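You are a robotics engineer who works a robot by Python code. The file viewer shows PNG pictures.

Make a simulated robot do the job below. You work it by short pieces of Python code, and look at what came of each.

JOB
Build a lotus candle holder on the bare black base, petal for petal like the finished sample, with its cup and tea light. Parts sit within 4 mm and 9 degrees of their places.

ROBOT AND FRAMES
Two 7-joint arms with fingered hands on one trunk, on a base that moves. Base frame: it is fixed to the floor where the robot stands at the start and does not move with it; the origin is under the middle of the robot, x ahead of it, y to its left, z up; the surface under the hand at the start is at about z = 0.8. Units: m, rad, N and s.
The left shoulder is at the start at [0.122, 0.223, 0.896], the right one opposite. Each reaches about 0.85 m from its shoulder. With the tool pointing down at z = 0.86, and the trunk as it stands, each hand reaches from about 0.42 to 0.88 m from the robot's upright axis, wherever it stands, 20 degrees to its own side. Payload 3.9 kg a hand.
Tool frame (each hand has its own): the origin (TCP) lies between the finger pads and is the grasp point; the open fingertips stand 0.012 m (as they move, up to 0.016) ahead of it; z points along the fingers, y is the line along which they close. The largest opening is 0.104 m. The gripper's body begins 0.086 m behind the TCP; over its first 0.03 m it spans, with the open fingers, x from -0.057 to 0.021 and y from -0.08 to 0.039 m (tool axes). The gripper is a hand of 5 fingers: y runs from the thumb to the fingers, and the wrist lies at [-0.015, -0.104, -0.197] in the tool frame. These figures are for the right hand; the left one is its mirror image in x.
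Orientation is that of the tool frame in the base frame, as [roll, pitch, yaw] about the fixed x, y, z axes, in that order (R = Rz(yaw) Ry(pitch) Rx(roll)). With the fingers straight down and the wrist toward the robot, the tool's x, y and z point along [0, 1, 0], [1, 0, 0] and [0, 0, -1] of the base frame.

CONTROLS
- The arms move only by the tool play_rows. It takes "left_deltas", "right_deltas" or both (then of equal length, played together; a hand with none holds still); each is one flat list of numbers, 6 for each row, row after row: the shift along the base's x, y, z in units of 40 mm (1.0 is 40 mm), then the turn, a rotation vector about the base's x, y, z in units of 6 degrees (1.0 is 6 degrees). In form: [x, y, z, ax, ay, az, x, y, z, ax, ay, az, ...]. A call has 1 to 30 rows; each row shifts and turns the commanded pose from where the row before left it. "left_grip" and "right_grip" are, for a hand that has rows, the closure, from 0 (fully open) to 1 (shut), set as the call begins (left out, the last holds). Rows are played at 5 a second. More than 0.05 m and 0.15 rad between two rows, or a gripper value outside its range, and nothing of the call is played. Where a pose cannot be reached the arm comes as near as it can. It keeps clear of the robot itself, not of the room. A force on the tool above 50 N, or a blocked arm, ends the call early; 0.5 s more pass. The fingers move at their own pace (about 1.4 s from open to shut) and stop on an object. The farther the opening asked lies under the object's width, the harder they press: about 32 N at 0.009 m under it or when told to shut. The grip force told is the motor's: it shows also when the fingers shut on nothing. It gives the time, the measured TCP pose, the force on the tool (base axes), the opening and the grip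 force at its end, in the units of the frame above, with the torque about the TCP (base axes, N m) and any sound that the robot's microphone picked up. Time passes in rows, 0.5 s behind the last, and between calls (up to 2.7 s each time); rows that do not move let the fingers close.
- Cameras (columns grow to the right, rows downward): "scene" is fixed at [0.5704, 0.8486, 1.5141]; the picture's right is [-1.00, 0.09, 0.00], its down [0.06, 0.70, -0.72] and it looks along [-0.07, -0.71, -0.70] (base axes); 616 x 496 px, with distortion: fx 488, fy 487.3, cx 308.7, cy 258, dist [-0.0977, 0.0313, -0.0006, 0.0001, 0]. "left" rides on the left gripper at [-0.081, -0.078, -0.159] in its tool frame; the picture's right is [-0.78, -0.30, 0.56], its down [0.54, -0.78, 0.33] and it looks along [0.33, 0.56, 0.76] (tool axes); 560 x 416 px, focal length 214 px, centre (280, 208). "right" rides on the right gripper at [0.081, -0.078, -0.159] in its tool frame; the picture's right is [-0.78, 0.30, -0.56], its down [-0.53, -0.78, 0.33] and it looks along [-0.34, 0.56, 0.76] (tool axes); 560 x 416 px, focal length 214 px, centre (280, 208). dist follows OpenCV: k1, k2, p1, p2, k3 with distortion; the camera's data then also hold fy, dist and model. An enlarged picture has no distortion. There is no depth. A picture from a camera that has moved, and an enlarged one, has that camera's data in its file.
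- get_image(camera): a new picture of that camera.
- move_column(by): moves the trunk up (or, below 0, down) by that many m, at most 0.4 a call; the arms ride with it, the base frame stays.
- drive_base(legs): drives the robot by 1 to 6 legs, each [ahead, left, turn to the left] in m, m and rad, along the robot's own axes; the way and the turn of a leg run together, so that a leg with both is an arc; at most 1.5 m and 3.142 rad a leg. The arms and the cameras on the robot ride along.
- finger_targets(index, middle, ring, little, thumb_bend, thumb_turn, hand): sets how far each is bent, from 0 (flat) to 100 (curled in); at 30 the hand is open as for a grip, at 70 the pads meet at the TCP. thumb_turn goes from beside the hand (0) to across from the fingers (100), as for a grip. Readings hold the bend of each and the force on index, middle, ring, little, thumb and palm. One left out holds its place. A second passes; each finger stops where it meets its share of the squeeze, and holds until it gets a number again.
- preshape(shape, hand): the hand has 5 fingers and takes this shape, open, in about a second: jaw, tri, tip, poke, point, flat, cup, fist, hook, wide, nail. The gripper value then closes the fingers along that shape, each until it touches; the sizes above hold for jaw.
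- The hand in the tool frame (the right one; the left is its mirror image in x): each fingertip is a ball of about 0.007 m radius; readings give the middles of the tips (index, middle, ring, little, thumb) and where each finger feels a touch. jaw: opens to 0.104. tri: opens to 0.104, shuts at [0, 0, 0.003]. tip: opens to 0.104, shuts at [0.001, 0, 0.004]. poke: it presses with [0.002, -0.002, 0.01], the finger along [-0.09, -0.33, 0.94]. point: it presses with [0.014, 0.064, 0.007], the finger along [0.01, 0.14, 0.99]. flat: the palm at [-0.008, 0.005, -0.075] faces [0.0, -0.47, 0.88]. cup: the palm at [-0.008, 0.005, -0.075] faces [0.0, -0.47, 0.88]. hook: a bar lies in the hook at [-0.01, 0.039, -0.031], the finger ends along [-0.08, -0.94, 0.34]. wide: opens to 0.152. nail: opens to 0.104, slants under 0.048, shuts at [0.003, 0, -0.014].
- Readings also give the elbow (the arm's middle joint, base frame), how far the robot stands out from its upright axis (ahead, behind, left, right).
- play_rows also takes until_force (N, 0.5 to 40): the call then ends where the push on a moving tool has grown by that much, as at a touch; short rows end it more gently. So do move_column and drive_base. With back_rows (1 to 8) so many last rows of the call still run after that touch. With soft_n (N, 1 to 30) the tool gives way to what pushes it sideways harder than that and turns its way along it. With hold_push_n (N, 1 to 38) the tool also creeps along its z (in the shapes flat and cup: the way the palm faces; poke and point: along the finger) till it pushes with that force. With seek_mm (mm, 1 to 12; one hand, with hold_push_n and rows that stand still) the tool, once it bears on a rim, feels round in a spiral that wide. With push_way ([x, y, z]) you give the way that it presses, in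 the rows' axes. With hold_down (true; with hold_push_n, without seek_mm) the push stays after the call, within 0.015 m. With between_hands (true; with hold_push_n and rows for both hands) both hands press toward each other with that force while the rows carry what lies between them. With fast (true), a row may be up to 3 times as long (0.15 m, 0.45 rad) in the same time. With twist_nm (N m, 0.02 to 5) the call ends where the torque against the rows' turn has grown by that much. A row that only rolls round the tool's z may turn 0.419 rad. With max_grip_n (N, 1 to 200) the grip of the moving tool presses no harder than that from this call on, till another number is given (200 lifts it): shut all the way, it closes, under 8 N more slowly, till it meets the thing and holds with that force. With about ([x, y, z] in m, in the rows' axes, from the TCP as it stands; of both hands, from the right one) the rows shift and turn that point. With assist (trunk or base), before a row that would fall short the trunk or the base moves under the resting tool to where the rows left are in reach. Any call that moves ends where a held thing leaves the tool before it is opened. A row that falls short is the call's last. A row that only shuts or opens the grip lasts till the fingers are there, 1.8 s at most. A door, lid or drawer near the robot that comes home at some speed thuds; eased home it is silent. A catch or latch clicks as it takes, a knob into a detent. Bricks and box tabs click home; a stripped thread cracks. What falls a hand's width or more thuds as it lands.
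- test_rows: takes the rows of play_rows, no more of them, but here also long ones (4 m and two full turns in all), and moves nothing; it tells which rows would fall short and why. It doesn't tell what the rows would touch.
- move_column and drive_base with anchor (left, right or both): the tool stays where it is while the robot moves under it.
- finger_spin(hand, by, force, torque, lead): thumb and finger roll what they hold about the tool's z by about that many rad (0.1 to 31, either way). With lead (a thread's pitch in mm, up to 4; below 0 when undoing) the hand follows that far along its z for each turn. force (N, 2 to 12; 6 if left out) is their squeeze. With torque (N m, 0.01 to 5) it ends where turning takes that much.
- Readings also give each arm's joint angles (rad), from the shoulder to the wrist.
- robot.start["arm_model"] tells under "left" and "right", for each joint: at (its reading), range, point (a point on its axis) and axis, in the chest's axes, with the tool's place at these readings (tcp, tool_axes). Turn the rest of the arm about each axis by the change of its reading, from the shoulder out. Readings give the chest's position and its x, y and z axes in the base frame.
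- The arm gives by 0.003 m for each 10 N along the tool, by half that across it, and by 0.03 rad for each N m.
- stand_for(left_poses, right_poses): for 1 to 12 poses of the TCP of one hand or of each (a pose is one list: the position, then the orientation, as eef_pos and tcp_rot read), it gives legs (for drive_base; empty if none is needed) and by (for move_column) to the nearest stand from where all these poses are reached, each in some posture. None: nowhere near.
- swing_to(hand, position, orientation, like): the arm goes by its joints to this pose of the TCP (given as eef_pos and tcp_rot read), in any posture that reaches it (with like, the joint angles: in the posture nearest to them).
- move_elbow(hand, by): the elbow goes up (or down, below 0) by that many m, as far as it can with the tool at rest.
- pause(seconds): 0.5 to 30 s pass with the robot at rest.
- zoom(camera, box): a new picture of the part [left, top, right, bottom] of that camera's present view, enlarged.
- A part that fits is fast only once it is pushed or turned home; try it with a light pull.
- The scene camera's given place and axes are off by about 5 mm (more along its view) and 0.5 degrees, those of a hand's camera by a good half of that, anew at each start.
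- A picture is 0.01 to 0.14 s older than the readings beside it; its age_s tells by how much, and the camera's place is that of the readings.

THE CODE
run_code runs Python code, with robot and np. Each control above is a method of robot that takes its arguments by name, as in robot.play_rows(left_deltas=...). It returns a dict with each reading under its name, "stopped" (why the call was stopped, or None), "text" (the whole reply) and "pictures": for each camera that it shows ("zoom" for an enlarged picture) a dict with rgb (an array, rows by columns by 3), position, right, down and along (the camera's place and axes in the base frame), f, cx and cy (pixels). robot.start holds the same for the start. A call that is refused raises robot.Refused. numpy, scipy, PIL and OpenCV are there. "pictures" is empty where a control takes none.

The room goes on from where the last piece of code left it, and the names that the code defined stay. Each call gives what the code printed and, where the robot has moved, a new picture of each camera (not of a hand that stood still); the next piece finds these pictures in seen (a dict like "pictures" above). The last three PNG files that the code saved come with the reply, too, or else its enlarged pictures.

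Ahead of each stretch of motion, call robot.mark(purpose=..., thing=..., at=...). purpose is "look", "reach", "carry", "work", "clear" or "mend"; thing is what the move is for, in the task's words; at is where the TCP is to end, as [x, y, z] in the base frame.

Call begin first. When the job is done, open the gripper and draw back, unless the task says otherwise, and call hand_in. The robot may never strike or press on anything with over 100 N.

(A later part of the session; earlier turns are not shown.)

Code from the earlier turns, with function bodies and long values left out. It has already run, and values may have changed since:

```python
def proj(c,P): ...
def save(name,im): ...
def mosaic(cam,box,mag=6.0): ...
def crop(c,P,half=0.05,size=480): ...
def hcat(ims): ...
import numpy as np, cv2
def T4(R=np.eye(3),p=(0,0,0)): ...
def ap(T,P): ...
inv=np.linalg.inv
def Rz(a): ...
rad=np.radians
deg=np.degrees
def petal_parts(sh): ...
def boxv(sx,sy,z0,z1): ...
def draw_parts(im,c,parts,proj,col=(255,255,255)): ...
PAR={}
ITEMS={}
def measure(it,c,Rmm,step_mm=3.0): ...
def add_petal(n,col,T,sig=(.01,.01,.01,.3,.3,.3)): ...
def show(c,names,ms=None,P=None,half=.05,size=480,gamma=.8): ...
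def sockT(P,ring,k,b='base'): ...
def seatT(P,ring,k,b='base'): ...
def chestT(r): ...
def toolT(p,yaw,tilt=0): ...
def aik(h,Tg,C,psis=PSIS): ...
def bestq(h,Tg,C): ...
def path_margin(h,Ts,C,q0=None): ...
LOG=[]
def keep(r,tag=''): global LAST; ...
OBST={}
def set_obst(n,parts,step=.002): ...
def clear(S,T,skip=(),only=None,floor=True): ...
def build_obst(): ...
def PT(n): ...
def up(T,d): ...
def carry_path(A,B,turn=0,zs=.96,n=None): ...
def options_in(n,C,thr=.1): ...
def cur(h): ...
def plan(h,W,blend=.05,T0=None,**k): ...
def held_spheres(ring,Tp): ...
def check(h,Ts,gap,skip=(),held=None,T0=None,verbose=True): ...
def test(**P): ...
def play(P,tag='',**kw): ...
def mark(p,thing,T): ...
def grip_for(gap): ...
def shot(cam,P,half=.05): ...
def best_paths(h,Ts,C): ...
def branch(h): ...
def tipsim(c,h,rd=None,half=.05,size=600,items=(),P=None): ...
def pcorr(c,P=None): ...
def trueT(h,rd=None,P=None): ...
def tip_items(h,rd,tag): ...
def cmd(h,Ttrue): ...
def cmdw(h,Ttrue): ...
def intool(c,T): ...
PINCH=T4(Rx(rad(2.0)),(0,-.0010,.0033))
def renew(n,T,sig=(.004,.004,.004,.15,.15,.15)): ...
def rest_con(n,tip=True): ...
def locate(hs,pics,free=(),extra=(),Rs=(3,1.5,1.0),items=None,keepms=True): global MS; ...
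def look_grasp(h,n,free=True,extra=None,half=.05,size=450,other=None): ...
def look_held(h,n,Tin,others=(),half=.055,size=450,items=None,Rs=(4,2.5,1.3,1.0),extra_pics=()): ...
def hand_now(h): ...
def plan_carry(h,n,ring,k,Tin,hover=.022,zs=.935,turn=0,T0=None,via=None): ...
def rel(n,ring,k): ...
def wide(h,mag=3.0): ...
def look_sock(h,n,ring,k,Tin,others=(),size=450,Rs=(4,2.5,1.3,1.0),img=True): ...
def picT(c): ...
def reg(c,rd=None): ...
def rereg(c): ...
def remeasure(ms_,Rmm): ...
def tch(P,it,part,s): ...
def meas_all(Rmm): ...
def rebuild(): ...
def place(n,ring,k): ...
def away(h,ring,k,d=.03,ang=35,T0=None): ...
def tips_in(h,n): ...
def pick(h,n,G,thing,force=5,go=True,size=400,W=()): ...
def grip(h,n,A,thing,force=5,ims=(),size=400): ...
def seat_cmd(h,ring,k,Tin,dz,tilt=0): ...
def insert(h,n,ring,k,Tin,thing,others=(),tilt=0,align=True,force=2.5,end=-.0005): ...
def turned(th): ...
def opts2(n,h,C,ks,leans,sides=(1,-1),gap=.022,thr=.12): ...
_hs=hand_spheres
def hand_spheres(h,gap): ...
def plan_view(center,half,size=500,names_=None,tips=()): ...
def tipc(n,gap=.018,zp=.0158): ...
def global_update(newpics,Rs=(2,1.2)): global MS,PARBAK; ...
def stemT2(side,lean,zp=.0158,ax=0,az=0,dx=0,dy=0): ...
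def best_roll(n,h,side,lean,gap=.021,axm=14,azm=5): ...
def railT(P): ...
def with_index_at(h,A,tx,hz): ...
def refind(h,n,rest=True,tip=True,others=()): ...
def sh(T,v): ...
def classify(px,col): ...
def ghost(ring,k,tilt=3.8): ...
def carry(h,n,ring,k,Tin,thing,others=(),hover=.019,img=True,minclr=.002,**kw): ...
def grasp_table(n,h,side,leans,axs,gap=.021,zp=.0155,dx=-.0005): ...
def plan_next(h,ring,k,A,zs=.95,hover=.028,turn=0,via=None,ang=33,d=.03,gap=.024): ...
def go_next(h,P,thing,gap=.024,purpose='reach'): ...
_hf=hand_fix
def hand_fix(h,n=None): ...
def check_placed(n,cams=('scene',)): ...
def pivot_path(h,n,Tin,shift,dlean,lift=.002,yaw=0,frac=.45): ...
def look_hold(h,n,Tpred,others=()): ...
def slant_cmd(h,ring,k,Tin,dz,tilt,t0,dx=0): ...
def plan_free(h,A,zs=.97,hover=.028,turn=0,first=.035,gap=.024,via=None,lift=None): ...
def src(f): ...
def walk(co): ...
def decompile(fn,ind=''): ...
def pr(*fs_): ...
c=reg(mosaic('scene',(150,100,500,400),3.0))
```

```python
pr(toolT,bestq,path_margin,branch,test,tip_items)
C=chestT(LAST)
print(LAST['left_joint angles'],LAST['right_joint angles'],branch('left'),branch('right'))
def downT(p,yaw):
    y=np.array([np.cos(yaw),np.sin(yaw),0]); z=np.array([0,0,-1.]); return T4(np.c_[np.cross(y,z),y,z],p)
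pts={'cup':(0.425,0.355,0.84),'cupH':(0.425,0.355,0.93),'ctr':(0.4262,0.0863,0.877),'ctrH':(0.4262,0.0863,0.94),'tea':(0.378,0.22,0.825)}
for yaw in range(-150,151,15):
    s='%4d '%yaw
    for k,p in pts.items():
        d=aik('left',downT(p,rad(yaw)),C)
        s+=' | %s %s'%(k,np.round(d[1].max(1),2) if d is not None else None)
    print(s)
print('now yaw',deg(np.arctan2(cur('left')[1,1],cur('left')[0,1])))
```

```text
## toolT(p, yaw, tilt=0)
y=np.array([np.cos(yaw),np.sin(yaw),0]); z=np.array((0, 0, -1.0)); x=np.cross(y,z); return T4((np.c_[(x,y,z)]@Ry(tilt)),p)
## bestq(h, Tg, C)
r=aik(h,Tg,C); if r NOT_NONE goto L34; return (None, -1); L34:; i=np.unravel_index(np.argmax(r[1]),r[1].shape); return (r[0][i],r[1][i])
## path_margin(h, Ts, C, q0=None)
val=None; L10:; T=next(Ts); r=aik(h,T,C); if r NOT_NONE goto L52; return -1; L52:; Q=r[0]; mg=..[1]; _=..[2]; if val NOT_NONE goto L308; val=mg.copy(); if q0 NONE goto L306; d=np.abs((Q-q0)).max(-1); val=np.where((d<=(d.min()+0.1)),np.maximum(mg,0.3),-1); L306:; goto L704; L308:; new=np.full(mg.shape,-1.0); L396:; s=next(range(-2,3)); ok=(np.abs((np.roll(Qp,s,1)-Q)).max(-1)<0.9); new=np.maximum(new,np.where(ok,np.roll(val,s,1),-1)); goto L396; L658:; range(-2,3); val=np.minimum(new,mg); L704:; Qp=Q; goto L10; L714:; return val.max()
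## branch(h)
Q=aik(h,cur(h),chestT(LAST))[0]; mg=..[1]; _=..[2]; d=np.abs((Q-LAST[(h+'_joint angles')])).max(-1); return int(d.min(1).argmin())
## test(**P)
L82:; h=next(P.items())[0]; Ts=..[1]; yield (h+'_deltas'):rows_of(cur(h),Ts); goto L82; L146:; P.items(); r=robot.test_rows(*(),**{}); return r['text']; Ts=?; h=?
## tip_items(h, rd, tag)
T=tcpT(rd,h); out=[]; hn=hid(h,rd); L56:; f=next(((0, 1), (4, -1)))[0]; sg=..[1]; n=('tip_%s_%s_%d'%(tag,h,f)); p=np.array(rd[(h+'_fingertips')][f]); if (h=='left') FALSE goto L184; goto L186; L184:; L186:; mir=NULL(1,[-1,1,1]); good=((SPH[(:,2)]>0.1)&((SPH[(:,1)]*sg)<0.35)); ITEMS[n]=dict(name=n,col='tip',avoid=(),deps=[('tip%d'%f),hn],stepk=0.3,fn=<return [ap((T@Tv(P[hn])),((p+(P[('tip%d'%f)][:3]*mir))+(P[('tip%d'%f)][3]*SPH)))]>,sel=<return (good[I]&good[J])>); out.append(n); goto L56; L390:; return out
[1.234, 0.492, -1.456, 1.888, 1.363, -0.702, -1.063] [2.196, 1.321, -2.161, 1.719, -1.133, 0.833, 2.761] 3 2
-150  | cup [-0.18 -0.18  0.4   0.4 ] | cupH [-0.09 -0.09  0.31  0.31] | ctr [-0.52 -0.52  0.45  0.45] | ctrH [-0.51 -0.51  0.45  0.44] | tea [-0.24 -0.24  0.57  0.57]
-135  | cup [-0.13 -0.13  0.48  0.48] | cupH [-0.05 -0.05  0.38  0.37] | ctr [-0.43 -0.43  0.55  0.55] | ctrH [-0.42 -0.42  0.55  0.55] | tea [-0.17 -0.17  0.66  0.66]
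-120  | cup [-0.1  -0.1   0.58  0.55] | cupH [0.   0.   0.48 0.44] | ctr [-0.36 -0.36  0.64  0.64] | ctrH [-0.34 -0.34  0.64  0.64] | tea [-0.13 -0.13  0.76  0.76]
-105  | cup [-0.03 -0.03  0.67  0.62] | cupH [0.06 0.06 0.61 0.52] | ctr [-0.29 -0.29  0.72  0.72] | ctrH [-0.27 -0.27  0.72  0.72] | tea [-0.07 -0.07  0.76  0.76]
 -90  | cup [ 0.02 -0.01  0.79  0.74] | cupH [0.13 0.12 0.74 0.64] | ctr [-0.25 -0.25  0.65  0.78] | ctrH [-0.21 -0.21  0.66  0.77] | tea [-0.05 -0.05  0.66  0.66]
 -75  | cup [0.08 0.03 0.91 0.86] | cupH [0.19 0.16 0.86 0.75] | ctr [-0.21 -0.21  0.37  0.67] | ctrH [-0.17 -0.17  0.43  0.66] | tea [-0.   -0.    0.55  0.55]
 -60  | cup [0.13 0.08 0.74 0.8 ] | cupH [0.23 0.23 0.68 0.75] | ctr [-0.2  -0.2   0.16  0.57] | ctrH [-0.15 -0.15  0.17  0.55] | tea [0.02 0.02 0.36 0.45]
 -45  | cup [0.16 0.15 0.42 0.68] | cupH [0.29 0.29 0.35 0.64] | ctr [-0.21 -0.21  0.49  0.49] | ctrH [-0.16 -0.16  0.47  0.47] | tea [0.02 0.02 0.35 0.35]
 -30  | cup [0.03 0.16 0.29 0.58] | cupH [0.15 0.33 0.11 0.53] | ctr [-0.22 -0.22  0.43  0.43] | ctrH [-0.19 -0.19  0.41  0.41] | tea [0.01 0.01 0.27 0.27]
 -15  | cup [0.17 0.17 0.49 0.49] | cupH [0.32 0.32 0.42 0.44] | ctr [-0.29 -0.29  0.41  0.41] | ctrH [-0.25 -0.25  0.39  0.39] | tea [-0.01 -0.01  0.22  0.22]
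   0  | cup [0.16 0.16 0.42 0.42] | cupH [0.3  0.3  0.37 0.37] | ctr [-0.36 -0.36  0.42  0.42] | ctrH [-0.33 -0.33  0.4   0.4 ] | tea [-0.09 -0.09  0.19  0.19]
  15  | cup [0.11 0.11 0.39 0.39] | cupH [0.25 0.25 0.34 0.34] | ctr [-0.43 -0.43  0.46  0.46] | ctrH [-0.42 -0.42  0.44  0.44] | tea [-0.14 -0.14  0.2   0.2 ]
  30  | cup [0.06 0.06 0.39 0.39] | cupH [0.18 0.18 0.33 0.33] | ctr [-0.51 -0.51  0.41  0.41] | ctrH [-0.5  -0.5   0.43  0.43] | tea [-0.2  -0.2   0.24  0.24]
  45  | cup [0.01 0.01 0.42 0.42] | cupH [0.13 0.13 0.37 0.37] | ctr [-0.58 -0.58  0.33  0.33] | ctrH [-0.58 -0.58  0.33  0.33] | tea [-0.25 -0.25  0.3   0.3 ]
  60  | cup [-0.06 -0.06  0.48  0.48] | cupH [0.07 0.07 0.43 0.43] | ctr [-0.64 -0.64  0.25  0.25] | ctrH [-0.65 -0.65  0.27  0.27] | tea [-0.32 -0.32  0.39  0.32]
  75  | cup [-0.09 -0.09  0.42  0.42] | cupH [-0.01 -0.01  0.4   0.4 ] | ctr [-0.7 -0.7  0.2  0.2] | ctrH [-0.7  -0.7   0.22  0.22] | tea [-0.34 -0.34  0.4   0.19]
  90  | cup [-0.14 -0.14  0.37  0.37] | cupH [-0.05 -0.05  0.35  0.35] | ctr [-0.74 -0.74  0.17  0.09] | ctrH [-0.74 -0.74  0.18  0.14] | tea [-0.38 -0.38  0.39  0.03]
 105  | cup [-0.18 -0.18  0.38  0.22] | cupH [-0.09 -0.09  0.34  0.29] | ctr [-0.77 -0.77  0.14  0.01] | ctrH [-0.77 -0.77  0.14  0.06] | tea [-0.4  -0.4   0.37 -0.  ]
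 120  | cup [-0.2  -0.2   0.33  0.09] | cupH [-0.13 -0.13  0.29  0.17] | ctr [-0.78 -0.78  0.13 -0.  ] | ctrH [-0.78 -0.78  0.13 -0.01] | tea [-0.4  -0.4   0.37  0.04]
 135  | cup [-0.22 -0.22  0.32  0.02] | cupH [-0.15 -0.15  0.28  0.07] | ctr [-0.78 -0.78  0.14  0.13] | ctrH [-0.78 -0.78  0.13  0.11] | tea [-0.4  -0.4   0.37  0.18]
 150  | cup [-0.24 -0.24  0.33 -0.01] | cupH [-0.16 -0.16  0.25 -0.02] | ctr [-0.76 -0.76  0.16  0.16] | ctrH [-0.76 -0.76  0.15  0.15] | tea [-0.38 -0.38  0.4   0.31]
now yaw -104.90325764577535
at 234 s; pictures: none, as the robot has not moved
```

```python
for n in ['P6','P5']:
    T=PT(n); print(n,T[:3,3],'z axis',T[:3,2],'x axis',T[:3,0],'y',T[:3,1])
    grasp_table(n,'right',1,[30,35,40,45,50,55,60,65],[-9,-3,0,6,12])
S11=hand_spheres('right',0.011); S20=hand_spheres('right',0.020)
for k in (1,0):
    for lean in (30,35,40,45,50,55,60):
        B=seatT(PAR,'mid',k)@stemT2(1,rad(lean),0.0155)
        f_=lambda x:(round(x[0]*1000,1),x[1])
        print(k,lean,f_(clear(S11[:10],B)),f_(clear(S11[10:],B)),f_(clear(S20[:10],B)),np.round(aik('right',B,C)[1].max(1),2))
print(PINCH)
```

```text
P6 [ 0.6946 -0.1035  0.8113] z axis [ 0.7742 -0.4569  0.438 ] x axis [ 0.3752 -0.226  -0.899 ] y [ 0.5098  0.8603 -0.0036]
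lean 30 | ax -9: -9.1 sign fl 1.6 own 1.1 | ax -3: -8.5 sign fl 2.1 own 2.7 | ax 0: -9.5 sign fl 1.7 own 3.4 | ax 6: -8.8 sign fl 0.9 own 2.6 | ax 12: -5.8 sign fl 0.1 own 1.3
lean 35 | ax -9: -8.7 sign fl 1.6 own 1.4 | ax -3: -8.7 sign fl 2.1 own 2.9 | ax 0: -8.3 sign fl 1.7 own 3.4 | ax 6: -8.6 sign fl 0.9 own 3.1 | ax 12: -4.0 sign fl 0.0 own 1.6
lean 40 | ax -9: -8.5 sign fl 1.6 own 1.7 | ax -3: -7.9 sign fl 2.1 own 3.1 | ax 0: -8.8 sign fl 1.7 own 3.4 | ax 6: -6.9 sign fl 0.8 own 3.2 | ax 12: -3.3 sign fl 0.0 own 1.9
lean 45 | ax -9: -9.4 sign fl 1.6 own 2.0 | ax -3: -8.7 sign fl 2.1 own 3.3 | ax 0: -7.7 sign fl 1.7 own 3.4 | ax 6: -4.9 sign fl 0.8 own 3.3 | ax 12: -1.5 sign fl 0.0 own 2.2
lean 50 | ax -9: -8.3 sign fl 1.6 own 2.0 | ax -3: -7.2 sign fl 2.1 own 3.3 | ax 0: -5.3 sign fl 1.6 own 3.4 | ax 6: -2.5 sign fl 0.8 own 3.3 | ax 12: 0.8 sign fl 0.0 own 2.6
lean 55 | ax -9: -8.6 sign fl 1.6 own 2.0 | ax -3: -5.7 sign fl 2.1 own 3.3 | ax 0: -3.5 sign fl 1.6 own 3.4 | ax 6: 0.9 sign fl 0.8 own 3.3 | ax 12: 4.0 sign fl -0.0 own 2.7
lean 60 | ax -9: -6.1 sign fl 1.6 own 2.0 | ax -3: -2.8 sign fl 2.0 own 3.3 | ax 0: -1.0 sign fl 1.6 own 3.4 | ax 6: 3.7 sign fl 0.8 own 3.3 | ax 12: 6.5 sign fl -0.0 own 2.6
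lean 65 | ax -9: -1.5 sign fl 1.6 own 1.9 | ax -3: 1.4 sign fl 2.0 own 3.2 | ax 0: 3.1 sign fl 1.6 own 3.4 | ax 6: 6.1 sign fl 0.8 own 3.3 | ax 12: 8.4 sign fl -0.0 own 2.6
P5 [ 0.4683 -0.0551  0.8109] z axis [ 0.7947 -0.2213  0.5652] x axis [ 0.5449 -0.1503 -0.8249] y [0.2675 0.9635 0.0011]
lean 30 | ax -9: 3.7 rail fl 2.9 own 1.1 | ax -3: 2.6 rail fl 3.6 own 2.6 | ax 0: 2.1 rail fl 3.1 own 3.3 | ax 6: 1.2 rail fl 2.1 own 2.6 | ax 12: -0.0 rail fl 1.0 own 1.3
lean 35 | ax -9: 4.0 rail fl 2.9 own 1.4 | ax -3: 2.9 rail fl 3.6 own 2.9 | ax 0: 2.4 rail fl 3.1 own 3.4 | ax 6: 1.2 rail fl 2.0 own 3.1 | ax 12: -0.0 rail fl 1.0 own 1.6
lean 40 | ax -9: 4.4 rail fl 2.9 own 1.7 | ax -3: 3.2 rail fl 3.6 own 3.1 | ax 0: 2.6 rail fl 3.1 own 3.4 | ax 6: 1.2 rail fl 2.0 own 3.2 | ax 12: -0.0 rail fl 1.0 own 1.9
lean 45 | ax -9: 4.7 rail fl 2.9 own 1.9 | ax -3: 3.3 rail fl 3.6 own 3.0 | ax 0: 2.6 rail fl 3.1 own 3.4 | ax 6: 1.2 rail fl 2.0 own 3.3 | ax 12: -0.0 rail fl 1.0 own 2.2
lean 50 | ax -9: 4.9 rail fl 2.9 own 1.9 | ax -3: 3.3 rail fl 3.6 own 3.0 | ax 0: 2.6 rail fl 3.1 own 3.4 | ax 6: 1.2 rail fl 2.0 own 3.3 | ax 12: -0.0 rail fl 1.0 own 2.5
lean 55 | ax -9: 4.9 rail fl 2.9 own 1.9 | ax -3: 3.3 rail fl 3.6 own 3.0 | ax 0: 2.6 rail fl 3.1 own 3.4 | ax 6: 1.2 rail fl 2.0 own 3.3 | ax 12: -0.0 rail fl 1.0 own 2.7
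lean 60 | ax -9: 4.8 rail fl 2.9 own 1.9 | ax -3: 3.3 rail fl 3.6 own 3.0 | ax 0: 2.6 rail fl 3.1 own 3.4 | ax 6: 1.2 rail fl 2.0 own 3.3 | ax 12: -0.0 rail fl 1.0 own 2.6
lean 65 | ax -9: 4.8 rail fl 2.9 own 1.9 | ax -3: 3.3 rail fl 3.6 own 3.0 | ax 0: 2.5 rail fl 3.1 own 3.4 | ax 6: 1.1 rail fl 2.0 own 3.3 | ax 12: -0.0 rail fl 1.0 own 2.6
1 30 (np.float64(-2.0), 'base') (np.float64(3.9), 'base') (np.float64(1.3), 'base') [-0.21 -0.21  0.7   0.6 ]
1 35 (np.float64(-2.0), 'base') (np.float64(2.5), 'base') (np.float64(1.3), 'base') [-0.18 -0.18  0.74  0.6 ]
1 40 (np.float64(-2.0), 'base') (np.float64(1.2), 'base') (np.float64(1.3), 'base') [-0.18 -0.18  0.74  0.52]
1 45 (np.float64(-2.0), 'base') (np.float64(-0.2), 'base') (np.float64(1.1), 'base') [-0.16 -0.16  0.74  0.46]
1 50 (np.float64(-1.9), 'base') (np.float64(-1.7), 'base') (np.float64(-0.0), 'base') [-0.17 -0.18  0.76  0.36]
1 55 (np.float64(-2.6), 'base') (np.float64(-3.1), 'base') (np.float64(-1.6), 'base') [-0.16 -0.2   0.77  0.26]
1 60 (np.float64(-4.1), 'base') (np.float64(-4.6), 'base') (np.float64(-3.2), 'base') [-0.18 -0.18  0.74  0.19]
0 30 (np.float64(-2.0), 'base') (np.float64(3.9), 'base') (np.float64(1.3), 'base') [0.   0.   0.53 0.53]
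0 35 (np.float64(-2.0), 'base') (np.float64(2.5), 'base') (np.float64(1.3), 'base') [-0.   -0.01  0.49  0.49]
0 40 (np.float64(-2.0), 'base') (np.float64(1.2), 'base') (np.float64(1.3), 'base') [0.01 0.01 0.45 0.45]
0 45 (np.float64(-2.0), 'base') (np.float64(-0.2), 'base') (np.float64(1.1), 'base') [0.02 0.02 0.42 0.42]
0 50 (np.float64(-1.9), 'base') (np.float64(-1.7), 'base') (np.float64(-0.0), 'base') [-0.01 -0.01  0.4   0.4 ]
0 55 (np.float64(-2.6), 'base') (np.float64(-3.1), 'base') (np.float64(-1.6), 'base') [0.   0.   0.38 0.38]
0 60 (np.float64(-4.1), 'base') (np.float64(-4.6), 'base') (np.float64(-3.2), 'base') [-0.04 -0.04  0.37  0.37]
[[ 1.      0.      0.      0.    ]
 [ 0.      0.9994 -0.0349 -0.001 ]
 [ 0.      0.0349  0.9994  0.0033]
 [ 0.      0.      0.      1.    ]]
at 234 s; pictures: none, as the robot has not moved
```

```python
f_=lambda x:(round(float(x[0])*1000,1),x[1])
n='P6';h='right'
S=hand_spheres(h,0.021)
for lean in (52,55,58,61):
    s='lean %d'%lean
    for ax in (4,7,10,13):
        A=PT(n)@stemT2(1,rad(lean),0.0155,rad(ax),rad(-0.35*ax),-0.001)
        c=min(clear(S,up(A,d),skip=(n,),floor=False) for d in (0,0.012,0.025))
        fl=(ap(A,S[:10,:3])[:,2]-S[:10,3])-PAR['tray'][0]
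        own=min(clear(S,up(A,d),only=(n,),floor=False)[0] for d in (0,0.004,0.008))
        s+=' | ax %d %s fl %.1f %.1f own %.1f'%(ax,f_(c),fl[:5].min()*1000,fl[5:].min()*1000,own*1000)
    print(s)
S=hand_spheres(h,0.013)
for azs in (180,195,210,225):
  u=np.array([np.cos(rad(azs)),np.sin(rad(azs)),0])
  for d in (0.02,0.025,0.03,0.035,0.04):
    s='dir %d d %.0f'%(azs,d*1000)
    Tp=T4(p=u*d)@PT(n)
    for lean in (30,35,40):
        A=up(Tp@stemT2(1,rad(lean),0.0155,rad(4),rad(-1.5),-0.001),0.002)
        s+=' | %d %s'%(lean,f_(clear(S,A,skip=(n,),floor=False)))
    print(s, f_(clear(held_spheres('mid',np.eye(4)),Tp,skip=(n,),floor=False)))
A=PT(n)@stemT2(1,rad(58),0.0155,rad(8),rad(-3),-0.001)
print(A, np.round(aik(h,A,C)[1].max(1),2), deg(np.arctan2(A[1,1],A[0,1])), deg(np.arctan2(cur(h)[1,1],cur(h)[0,1])))
B=seatT(PAR,'mid',1)@stemT2(1,rad(40),0.0155)
print(deg(np.arctan2(B[1,1],B[0,1])))
for turn in (0,1,-1):
    Pp,dy=carry_path(A,B,turn,zs=0.97); print(turn,deg(dy),[(m,b) for m,b,_,_ in best_paths(h,Pp,C)])
```

```text
lean 52 | ax 4 (-2.6, 'sign') fl 3.5 1.9 own 3.4 | ax 7 (-1.6, 'sign') fl 3.6 1.8 own 3.2 | ax 10 (-0.6, 'sign') fl 3.7 1.7 own 2.9 | ax 13 (0.6, 'sign') fl 3.8 1.6 own 2.0
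lean 55 | ax 4 (-0.4, 'sign') fl 3.5 1.9 own 3.4 | ax 7 (0.4, 'sign') fl 3.6 1.8 own 3.3 | ax 10 (1.3, 'sign') fl 3.7 1.7 own 3.0 | ax 13 (2.3, 'sign') fl 3.8 1.6 own 2.1
lean 58 | ax 4 (0.8, 'sign') fl 3.5 1.9 own 3.4 | ax 7 (2.5, 'sign') fl 3.6 1.8 own 3.3 | ax 10 (3.3, 'sign') fl 3.7 1.7 own 3.0 | ax 13 (4.2, 'sign') fl 3.8 1.6 own 2.1
lean 61 | ax 4 (2.3, 'sign') fl 3.5 1.9 own 3.4 | ax 7 (4.0, 'sign') fl 3.6 1.8 own 3.3 | ax 10 (4.8, 'sign') fl 3.7 1.7 own 2.9 | ax 13 (5.1, 'sign') fl 3.8 1.6 own 2.1
dir 180 d 20 | 30 (-0.5, 'sign') | 35 (4.3, 'sign') | 40 (7.8, 'sign') (22.7, 'sign')
dir 180 d 25 | 30 (3.2, 'sign') | 35 (8.6, 'sign') | 40 (11.8, 'sign') (18.7, 'rails')
dir 180 d 30 | 30 (7.5, 'sign') | 35 (10.5, 'rails') | 40 (10.5, 'rails') (13.9, 'rails')
dir 180 d 35 | 30 (5.6, 'rails') | 35 (5.6, 'rails') | 40 (5.7, 'rails') (9.1, 'rails')
dir 180 d 40 | 30 (0.9, 'rails') | 35 (0.9, 'rails') | 40 (0.9, 'rails') (4.5, 'rails')
dir 195 d 20 | 30 (1.6, 'sign') | 35 (5.0, 'sign') | 40 (8.5, 'sign') (22.8, 'rails')
dir 195 d 25 | 30 (5.2, 'sign') | 35 (9.5, 'sign') | 40 (13.2, 'sign') (17.8, 'rails')
dir 195 d 30 | 30 (9.3, 'sign') | 35 (9.4, 'rails') | 40 (9.4, 'rails') (12.8, 'rails')
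dir 195 d 35 | 30 (4.4, 'rails') | 35 (4.4, 'rails') | 40 (4.4, 'rails') (7.8, 'rails')
dir 195 d 40 | 30 (-0.6, 'rails') | 35 (-0.5, 'rails') | 40 (-0.5, 'rails') (2.8, 'rails')
dir 210 d 20 | 30 (4.1, 'sign') | 35 (5.1, 'sign') | 40 (8.0, 'sign') (23.4, 'rails')
dir 210 d 25 | 30 (8.2, 'sign') | 35 (10.1, 'sign') | 40 (12.6, 'sign') (18.6, 'rails')
dir 210 d 30 | 30 (10.4, 'rails') | 35 (10.4, 'rails') | 40 (10.4, 'rails') (13.8, 'rails')
dir 210 d 35 | 30 (5.5, 'rails') | 35 (5.5, 'rails') | 40 (5.6, 'rails') (8.9, 'rails')
dir 210 d 40 | 30 (0.8, 'rails') | 35 (0.8, 'rails') | 40 (0.8, 'rails') (4.3, 'rails')
dir 225 d 20 | 30 (4.0, 'sign') | 35 (5.7, 'sign') | 40 (7.4, 'sign') (23.4, 'sign')
dir 225 d 25 | 30 (8.1, 'sign') | 35 (10.6, 'sign') | 40 (12.1, 'sign') (21.0, 'rails')
dir 225 d 30 | 30 (12.4, 'sign') | 35 (13.3, 'rails') | 40 (13.3, 'rails') (16.7, 'rails')
dir 225 d 35 | 30 (9.0, 'rails') | 35 (9.0, 'rails') | 40 (9.0, 'rails') (12.4, 'rails')
dir 225 d 40 | 30 (4.7, 'rails') | 35 (4.7, 'rails') | 40 (4.7, 'rails') (8.1, 'rails')
[[-0.7716  0.6337 -0.0561  0.7071]
 [ 0.6267  0.7723  0.1038 -0.1099]
 [ 0.1091  0.045  -0.993   0.8224]
 [ 0.      0.      0.      1.    ]] [0.04 0.04 0.45 0.91] 50.6298197895262 54.052055998918604
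-163.36146577930768
0 146.0087144311661 [(0.52, 3), (0.39, 2)]
1 506.008714431166 []
-1 -213.9912855688339 []
at 234 s; pictures: none, as the robot has not moved
```

```python
Acup=toolT((0.425,0.355,0.8405),rad(-70))
P=plan_next('left','mid',5,Acup,zs=0.975,hover=0.06,gap=0.023)
print(len(P),test(left=P[:30]))
ok=go_next('left',P,'cup',0.023)
ims=check_placed('P3')
save('a.png',hcat(ims))
```

```text
yaw turn 35 centring -0.3 mm first rows [np.float64(4.1), np.float64(3.4), np.float64(3.1), np.float64(4.5), np.float64(23.3), np.float64(48.5)]
left rows 12 hand clear 11.8 P3 @0.5
15 every row is in reach
left fingertips at the last pose, as now bent (base frame): [[0.427, 0.344, 0.896], [0.432, 0.359, 0.954], [0.446, 0.367, 0.961], [0.456, 0.372, 0.967], [0.418, 0.367, 0.898]]
release+go left at [0.4233 0.3546 0.8994] err [-1.7 -0.4 -1.1] mm [ 0.2 -0.1 -0.2] deg F [-0.2, 0.8, 0.2] w 0.0233 gf 0.2 ff [0.  0.1] q [ 1.38  0.96 -1.32  1.69  1.92 -1.2  -0.92]
    left joints allow a turn about the tool's z of: [2.443, -3.316] / stops so far: 1
seated [('scene', 67, 0.06)] P3 vs seat: pos (out,side,up) [-0.34  0.55  0.1 ] mm rot [ 0.4  3.7 -0.3] deg
at 239 s; pictures: scene, left, a.png
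```

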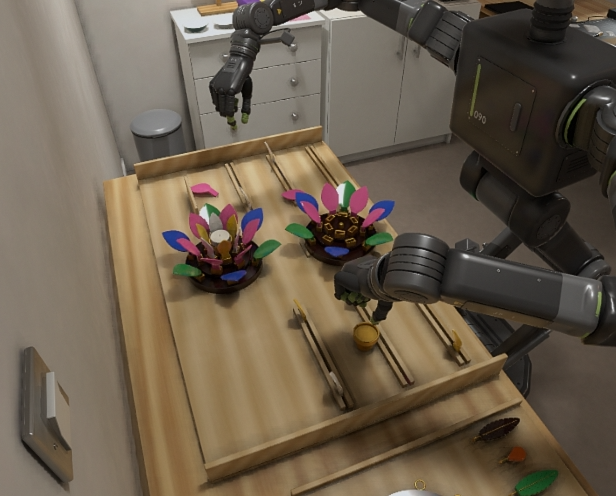

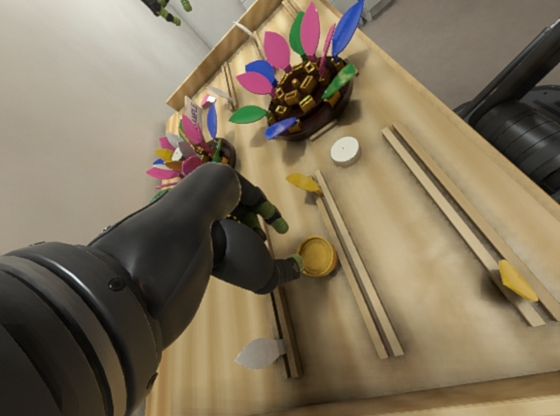

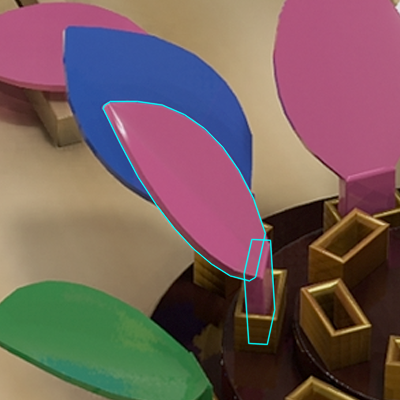

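```python
h='right';n='P6'
G6=stemT2(1,rad(60),0.0154,rad(7),rad(-2.5),-0.0014)
hand_fix(h)
A=cmdw(h,PT(n)@G6)
H=up(A,0.03); H[:3,3]+=np.array([-0.003,-0.001,0])
V=up(A,0.075); V[:3,3]+=np.array([-0.012,-0.004,0])
P=plan(h,[V,H],blend=0.04,v=0.035)
check(h,P,0.021); print(test(right=P))
mark('reach','pink petal',H)
r=play({h:P},'to P6',right_grip=grip_for(0.021))
refind(h,n)
print(PT(n))
```

```text
hand right res 0.17 n 1018 off [-0.4 -0.5 -1.1] sd [0.07 0.07 0.11] []
right rows 7 hand clear 19.3 sign @7.0 | margin 0.26
every row is in reach
right fingertips at the last pose, as now bent (base frame): [[0.715, -0.095, 0.85], [0.708, -0.122, 0.899], [0.72, -0.135, 0.905], [0.728, -0.143, 0.911], [0.691, -0.125, 0.849]]
to P6 right at [ 0.7059 -0.1091  0.8527] err [2.2 0.8 1.1] mm [-0.2  0.1 -0.1] deg F [0.4, 0.9, 0.1] w 0.0222 gf 0.1 ff [0.1 0. ] q [ 1.79  0.99 -2.1   1.35 -0.96  0.58  2.6 ]
    right joints allow a turn about the tool's z of: [0.175, -1.047] / stops so far: 1
hand right res 0.12 n 285 off [ 0.2 -0.9 -0.6] sd [0.08 0.15 0.21] []
P6 moved [ 0.2 -0.  -0.4] [ 0.2 -0.3  0.3] tips [[-28.4, 18.5, 31.2], [-30.3, -17.8, 26.0]] [('right', 33, 0.11), ('scene', 47, 0.06)]
[[ 0.3817  0.5113  0.77    0.6943]
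 [-0.2243  0.8594 -0.4595 -0.1033]
 [-0.8967  0.0026  0.4427  0.811 ]
 [ 0.      0.      0.      1.    ]]
at 240 s; pictures: scene, right, a.png
```

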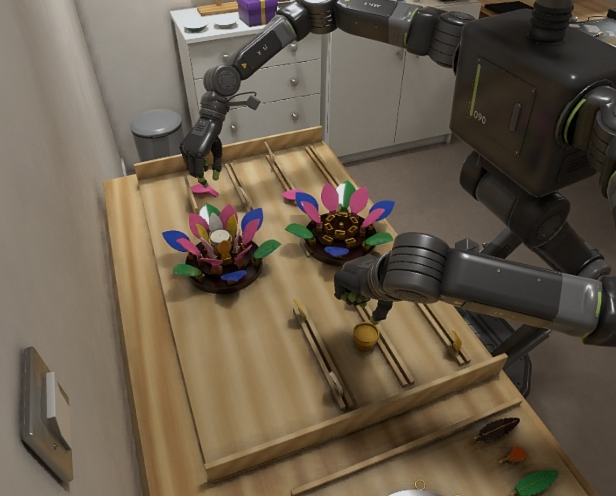

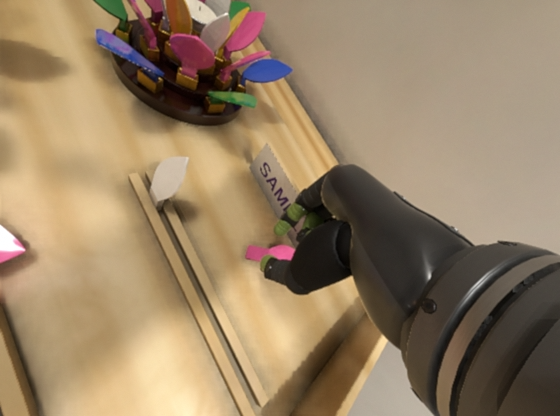

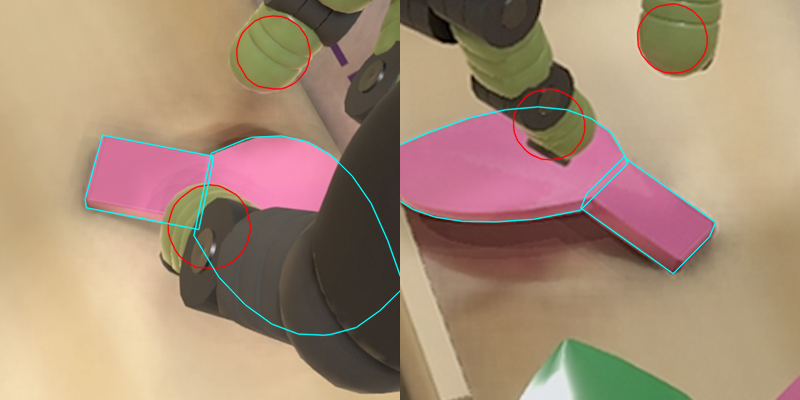

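```python
b=np.array([0.761,-0.12]);a=np.array([0.7275,0.005])
SG=ap(T4(Rz(rad(15.4)),np.r_[(a+b)/2+[0.002,0],PAR['tray']]),boxv(0.006,0.132,0,0.051))
ims=[]
for cam in ('right','scene','left'):
    c=shot(cam,SG.mean(0),0.08)
    k=crop(pcorr(c),SG.mean(0),0.075,500); im=(255*((k['rgb']/255.)**0.7)).astype(np.uint8)
    draw_parts(im,k,[SG],proj,(0,255,255)); ims.append(im)
save('a.png',hcat(ims))
A=PT(n)@G6
print([f_(clear(hand_spheres(h,g),A,skip=(n,),floor=False)) for g in (0.022,0.013)])
```

```text
[(4.4, 'sign'), (4.4, 'sign')]
at 240 s; pictures: a.png
```

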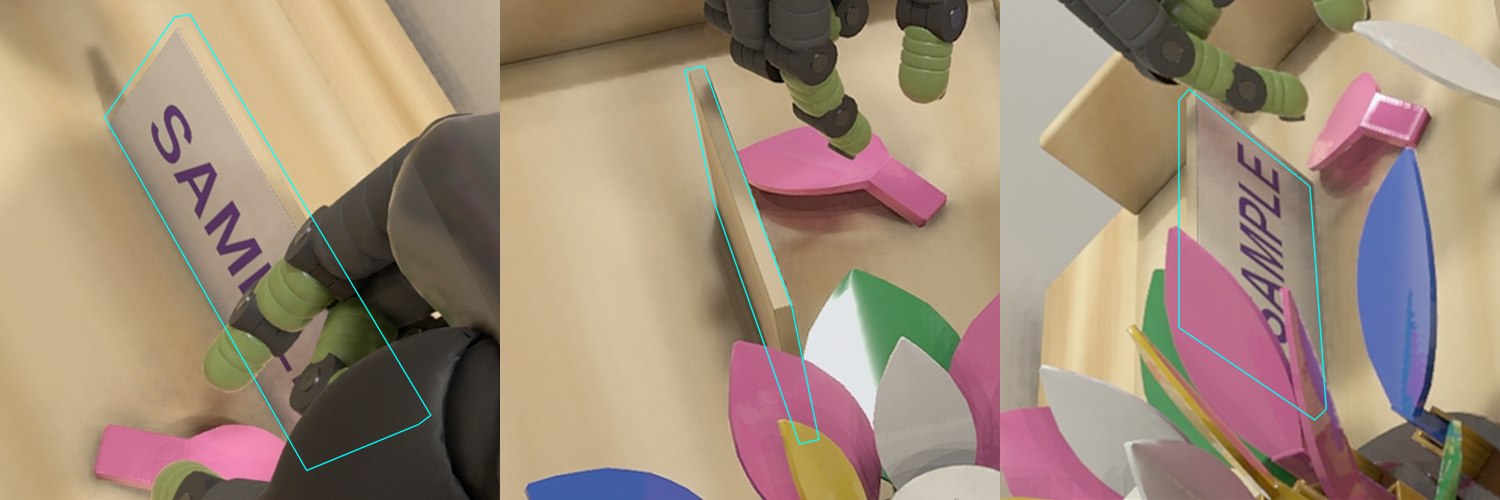

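```python
Tin=pick(h,n,G6,'pink petal')
if Tin is not None:
    G_=inv(Tin); print('lean',deg(np.arctan2(G_[0,2],-G_[2,2])))
```

```text
right rows 5 hand clear 1.1 tray @5.0 | margin 0.39
descend right at [ 0.7046 -0.1089  0.8224] err [-2.4  0.   0.6] mm [ 0.1 -0.1 -0.1] deg F [-0.3, 0.8, 0.7] w 0.0227 gf 0.1 ff [0.  0.9] q [ 1.7   0.98 -2.07  1.32 -0.93  0.52  2.54]
    right joints allow a turn about the tool's z of: [0.175, -1.047] / stops so far: 1
hand right res 0.14 n 258 off [-0.5 -0.9 -0.6] sd [0.06 0.1  0.14] [('6_v133', 'r', 40, 0.23), ('ight_0', 's', 8, 1.14), ('ight_4', 's', 7, 0.8)]
tips [[-1.5, 17.9, 17.4], [-3.1, -18.4, 11.9]]
left to go 2.0 mm
grip right at [ 0.7065 -0.109   0.8211] err [ 0.  -0.5 -0.8] mm [0.2 0.  0.2] deg F [0.1, -1.7, 2.8] w 0.0074 gf 5.3 ff [5.1 7.8] q [ 1.7   0.97 -2.07  1.31 -0.93  0.53  2.53]
    right joints allow a turn about the tool's z of: [0.175, -1.047] / stops so far: 1
[[0.0005, 0.0055, 0.0032], None, None, None, [0.0026, -0.0112, 0.0069]]
hand right res 0.10 n 181 off [ 0.1 -0.1 -1.5] sd [0.11 0.27 0.28] []
petal moved [ 0.   1.4 -0.1] [ 1.9  0.3 -1.9] tips [[-2.4, 10.8, 15.3], [-1.4, -12.5, 14.3]] [('right', 22, 0.14), ('scene', 38, 0.34)]
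lean 60.19261017003094
at 244 s; pictures: scene, right, a.png
```

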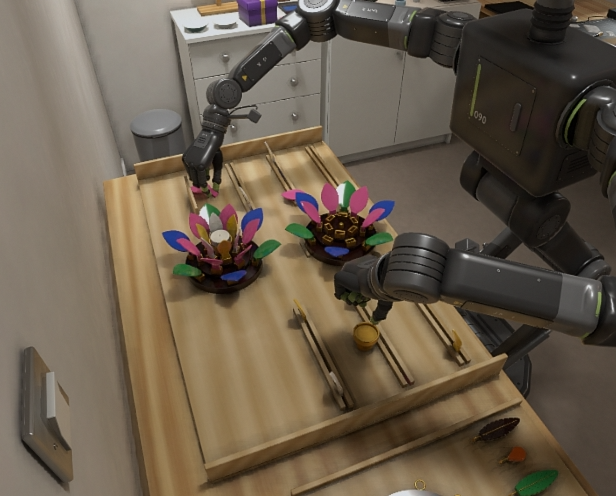

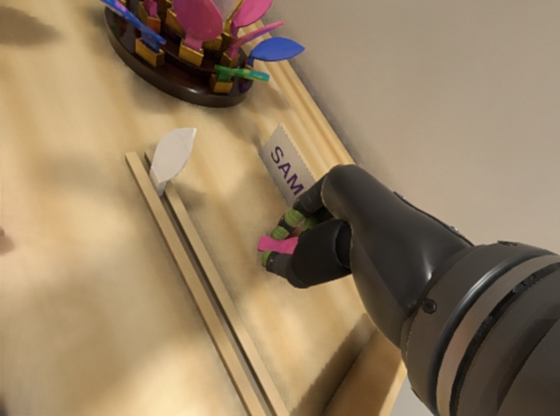

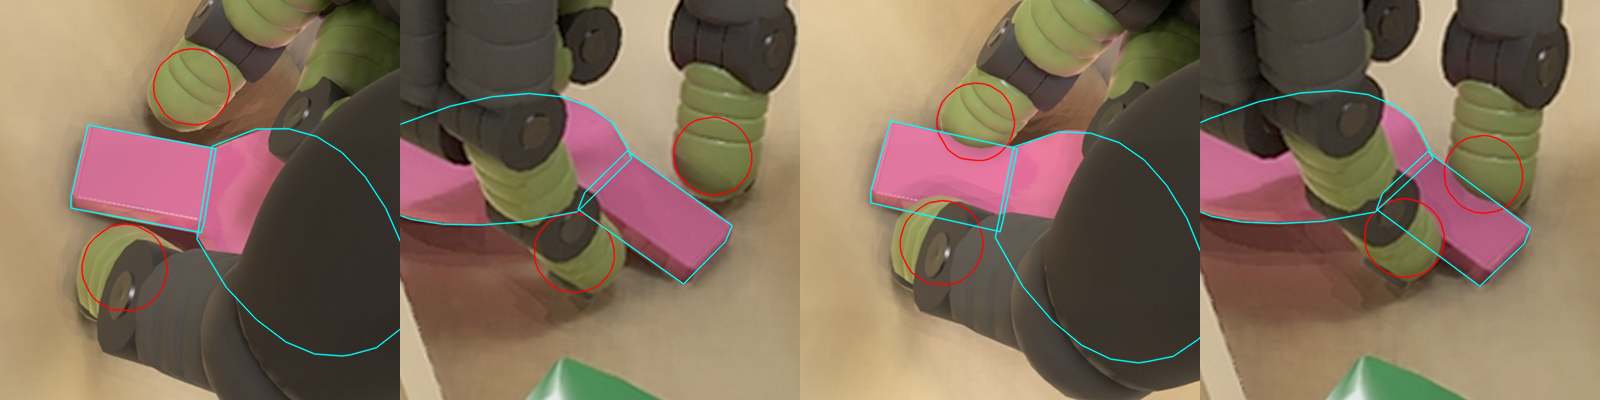

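```python
for tag,d in LOG:
    if tag in('grip','carry','pivot') or 'grip' in tag or 'piv' in tag:
        for hh in('left','right'):
            if d.get(hh+'_grasp_force',0)>2:
                print(tag,hh,d['time_s'],d[hh+'_width'],d[hh+'_force'],np.array(d[hh+'_finger forces'])[[0,4]],np.array(d[hh+'_fingertips'])[[0,4]].tolist(),[t for t in d.get(hh+'_touch',[]) if t])
c=shot('left',ap(PT(n),(0,0,0.02)),0.04)
c2=shot('scene',ap(PT(n),(0,0,0.02)),0.04)
save('a.png',hcat([tipsim(c,h,half=0.03,items=[n],size=600,P=ap(PT(n),(0,0,0.015))),tipsim(c2,h,half=0.03,items=[],size=600,P=ap(PT(n),(0,0,0.015)))]))
```

```text
grip left 38.7 0.0403 [-0.4, -0.6, 1.6] [7.1 7. ] [[0.0008, 0.025, 0.0049], [-0.0001, -0.0296, 0.003]] [[-0.0002, 0.0206, 0.0038], [-0.001, -0.0249, 0.0053]]
grip left 44.5 0.0083 [0.4, -0.2, 0.9] [4.  3.9] [[-0.0005, 0.0111, 0.0044], [0.0, -0.015, 0.003]] [[-0.0016, 0.0073, 0.0017], [-0.0022, -0.0086, 0.0009]]
carry left 54.4 0.0081 [0.1, 0.4, -1.0] [3.7 3.5] [[-0.0005, 0.0111, 0.0044], [-0.0013, -0.0135, 0.003]] [[-0.0021, 0.0061, 0.0033], [-0.0017, -0.0091, 0.0028]]
grip left 68.0 0.0081 [0.1, -0.3, 0.0] [3.1 2.9] [[-0.0007, 0.0111, 0.0051], [0.0001, -0.0139, 0.003]] [[-0.0019, 0.0071, 0.0038], [-0.0005, -0.0077, 0.0028]]
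carry left 72.9 0.008 [-0.2, -0.5, -0.4] [3.3 3.3] [[-0.0007, 0.0111, 0.0051], [0.0001, -0.0139, 0.003]] [[-0.0002, 0.0055, 0.0035], [-0.0013, -0.0078, 0.0029]]
grip left 85.6 0.0122 [0.4, 0.4, 0.2] [4.6 4.6] [[-0.0012, 0.0126, 0.0035], [0.0003, -0.0118, 0.0033]] [[-0.0007, 0.0082, 0.0027], [-0.0014, -0.0056, 0.003]]
carry left 88.9 0.0123 [1.0, 1.0, 0.0] [4.4 4.5] [[-0.0012, 0.0126, 0.0035], [-0.0017, -0.012, 0.0031]] [[-0.0014, 0.0076, 0.0026], [-0.001, -0.0063, 0.003]]
grip right 110.0 0.0115 [-0.4, 0.3, 0.3] [4.6 4.5] [[0.0016, 0.0122, 0.0039], [-0.0001, -0.0135, 0.0037]] [[0.001, 0.007, 0.0039], [-0.0001, -0.0072, 0.0031]]
carry right 113.1 0.0114 [0.7, 0.1, 0.0] [4.4 4.5] [[0.0016, 0.0122, 0.0039], [-0.0001, -0.0135, 0.0037]] [[0.0012, 0.0069, 0.0048], [0.0003, -0.0065, 0.0023]]
grip right 129.1 0.0093 [0.7, 1.1, 0.3] [5.  4.9] [[0.0011, 0.0092, 0.0037], [0.0003, -0.014, 0.0034]] [[0.0005, 0.0063, 0.004], [-0.0004, -0.008, 0.0032]]
carry right 132.9 0.0081 [0.5, -0.2, 0.5] [5.  5.1] [[0.0011, 0.0092, 0.0037], [0.0014, -0.0142, 0.0029]] [[0.0017, 0.0052, 0.0043], [0.0014, -0.0091, 0.0016]]
grip right 147.0 0.0102 [0.4, -0.1, 0.1] [4.7 4.7] [[0.0012, 0.013, 0.0053], [0.0005, -0.0122, 0.003]] [[0.0014, 0.0085, 0.0043], [0.0004, -0.006, 0.003]]
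carry right 151.5 0.0101 [0.8, 1.5, -1.0] [4.5 4.5] [[0.0012, 0.013, 0.0053], [0.0005, -0.0122, 0.003]] [[0.0015, 0.0077, 0.004], [-0.0003, -0.0067, 0.0031]]
grip left 166.0 0.0073 [-1.9, 0.3, 2.3] [7.6 5.1] [[-0.0008, 0.0082, 0.0049], [-0.0004, -0.0176, 0.0033]] [[-0.0028, 0.005, 0.007], [-0.0013, -0.0117, 0.0026]]
carry left 171.1 0.0073 [0.4, 0.6, -0.1] [3.8 3.8] [[-0.0014, 0.0085, 0.0041], [-0.0004, -0.0176, 0.0033]] [[-0.0014, 0.0026, 0.0044], [-0.0005, -0.0109, 0.0032]]
grip left 181.8 0.0075 [0.9, 0.1, 3.5] [9.4 4.9] [[-0.0008, 0.0131, 0.0054], [0.0003, -0.0121, 0.0035]] [[-0.0024, 0.011, 0.0094], [-0.0017, -0.0059, 0.0032]]
carry left 186.1 0.0073 [-0.4, -0.2, 0.1] [4. 4.] [[-0.0006, 0.0122, 0.0056], [0.0003, -0.0121, 0.0035]] [[0.0003, 0.0074, 0.0053], [-0.0009, -0.0058, 0.0037]]
grip left 197.4 0.0077 [-0.8, 1.1, 2.7] [4.9 8.2] [[-0.0011, 0.0108, 0.0042], [0.0022, -0.0147, 0.0035]] [[-0.0009, 0.0061, 0.0044], [-0.0016, -0.0125, 0.0074]]
slide+pivot left 199.9 0.0081 [0.1, 0.4, 0.9] [4.2 4. ] [[-0.0014, 0.012, 0.0043], [-0.0001, -0.0127, 0.0041]] [[-0.001, 0.0067, 0.0039], [-0.0001, -0.007, 0.0029]]
carry left 203.8 0.0063 [0.8, 1.2, -0.2] [3.6 3.5] [[-0.0006, 0.0117, 0.0054], [-0.0007, -0.0132, 0.0043]] [[-0.0011, 0.0067, 0.0037], [0.0005, -0.007, 0.004]]
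grip left 224.2 0.0088 [-0.7, -0.5, -0.5] [3.  3.5] [[-0.0021, 0.01, 0.0057], [-0.0006, -0.0154, 0.0031]] [[-0.001, 0.0053, 0.0035], [0.0006, -0.01, 0.0033]]
carry left 230.4 0.0082 [-0.7, -0.7, -0.6] [3.1 3.2] [[-0.0021, 0.01, 0.0057], [-0.0006, -0.0154, 0.0031]] [[-0.0015, 0.0053, 0.0035], [-0.0007, -0.0094, 0.0021]]
grip right 243.6 0.0074 [0.1, -1.7, 2.8] [5.1 7.8] [[0.0013, 0.0104, 0.0035], [-0.0002, -0.0129, 0.0032]] [[0.0005, 0.0055, 0.0032], [0.0026, -0.0112, 0.0069]]
at 244 s; pictures: a.png
```

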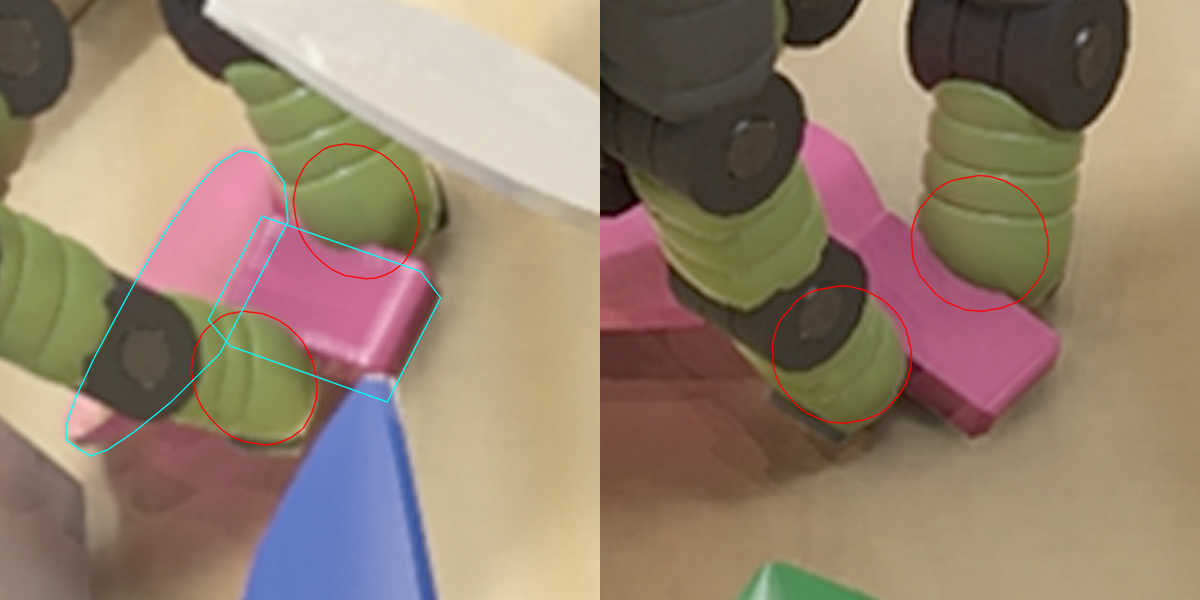

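```python
u=np.array([np.cos(rad(215)),np.sin(rad(215)),0])
P=pivot_path(h,n,Tin,u*0.027,rad(29),lift=0.002)
check(h,P,0.012,skip=(n,)); print(test(right=P))
print([f_(clear(hand_spheres(h,0.012),T,skip=(n,),floor=False)) for T in P])
Tp=T4(p=u*0.027+[0,0,0.002])@PT(n)
c_=min(clear(hand_spheres(h,0.012),T,skip=(n,),floor=False)[0] for T in P)
if c_>0.003:
    mark('carry','pink petal',P[-1])
    r=play({h:P},'slide+pivot',until_force=5)
    print(r.get('right_touch'))
    Tin=look_hold(h,n,Tp)
```

```text
right rows 11 hand clear 2.1 tray @0.5 | margin 0.44
every row is in reach
right fingertips at the last pose, as now bent (base frame): [[0.69, -0.115, 0.82], [0.711, -0.15, 0.862], [0.722, -0.165, 0.859], [0.732, -0.173, 0.858], [0.676, -0.135, 0.82]]
[(5.3, 'sign'), (12.3, 'sign'), (19.1, 'rails'), (16.4, 'rails'), (13.8, 'rails'), (12.9, 'rails'), (13.1, 'rails'), (13.3, 'rails'), (13.4, 'sign'), (12.5, 'sign'), (11.7, 'sign')]
slide+pivot right at [ 0.6851 -0.1249  0.8226] err [-0.6  0.4  0.3] mm [-0.5  0.   0.1] deg F [-0.4, -0.7, 1.2] w 0.0062 gf 4.6 ff [5.6 5.7] q [ 1.47  0.88 -1.83  0.84 -0.46  1.09  2.3 ]
    right joints allow a turn about the tool's z of: [0.524, -0.349] / stops so far: 1
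[[-0.0002, 0.0071, 0.004], None, None, None, [0.0006, -0.0069, 0.0041]]
hand right res 0.17 n 718 off [-1.4 -0.5 -0.9] sd [0.05 0.08 0.14] []
lean 32.2 tips [[-2.3, 12.8, 15.6], [-1.5, -13.2, 13.1]] [('right', 23, 0.09), ('scene', 30, 0.08)]
at 247 s; pictures: scene, right, a.png
```

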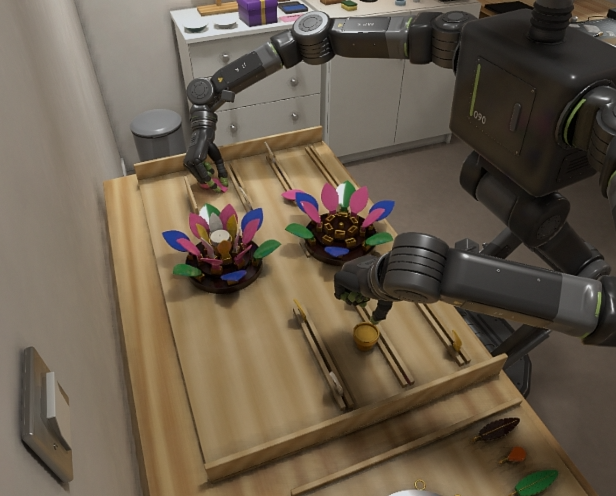

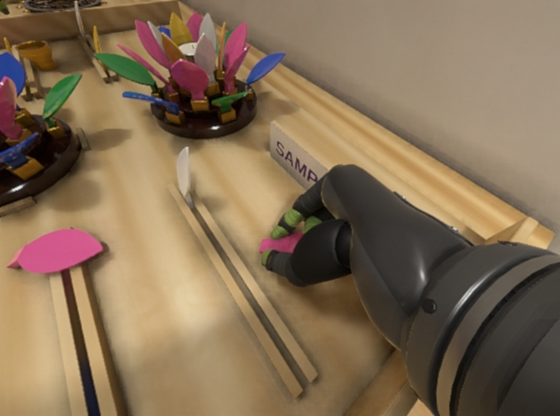

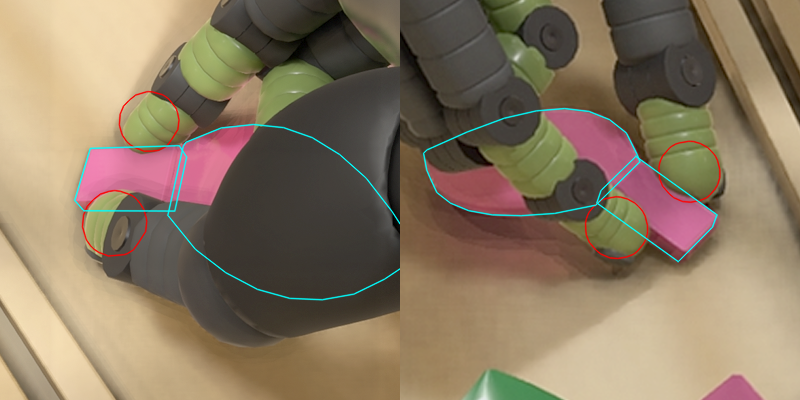

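```python
Tin=carry(h,n,'mid',1,Tin,'pink petal',others=('left',),zs=0.965)
```

```text
lean at socket 32.2 yaw turn 145 seated clearance [(np.float64(-2.6), 'base'), (np.float64(3.4), 'base')]
right rows 27 hand clear 9.6 tray @0.5 | held clear 8.4 base @27.0 | margin 0.52
carry right at [0.4143 0.126  0.874 ] err [ 0.  -2.9 -1.1] mm [-0.5  0.4  0.2] deg F [-0.1, 0.2, -0.1] w 0.0062 gf 5.0 ff [5.8 5.7] q [ 1.46  0.49 -1.61  1.5  -0.79  1.44  0.77]
    right joints allow a turn about the tool's z of: [5.585, -5.76] / stops so far: 1
[[0.001, 0.0059, 0.0037], None, None, None, [0.0014, -0.0079, 0.004]]
hands [('right', 490, [-1.6, 0.4, 0.3]), ('left', 759, [-0.7, 1.3, 0.3])] petal [('scene', 6, 0.49), ('right', 19, 0.32), ('left', 13, 0.35)] sd [0.27 0.29 0.21]
in-hand change [-5.4  0.   0.1] [ -4.2   0.3 -10. ] tips in petal [[0.5, 9.9, 15.7], [6.2, -13.2, 12.1]]
P6 vs seat: pos (out,side,up) [-5.07  1.82 18.67] mm rot [ -3.8   0.7 -10. ] deg
at 253 s; pictures: scene, right, a.png
```

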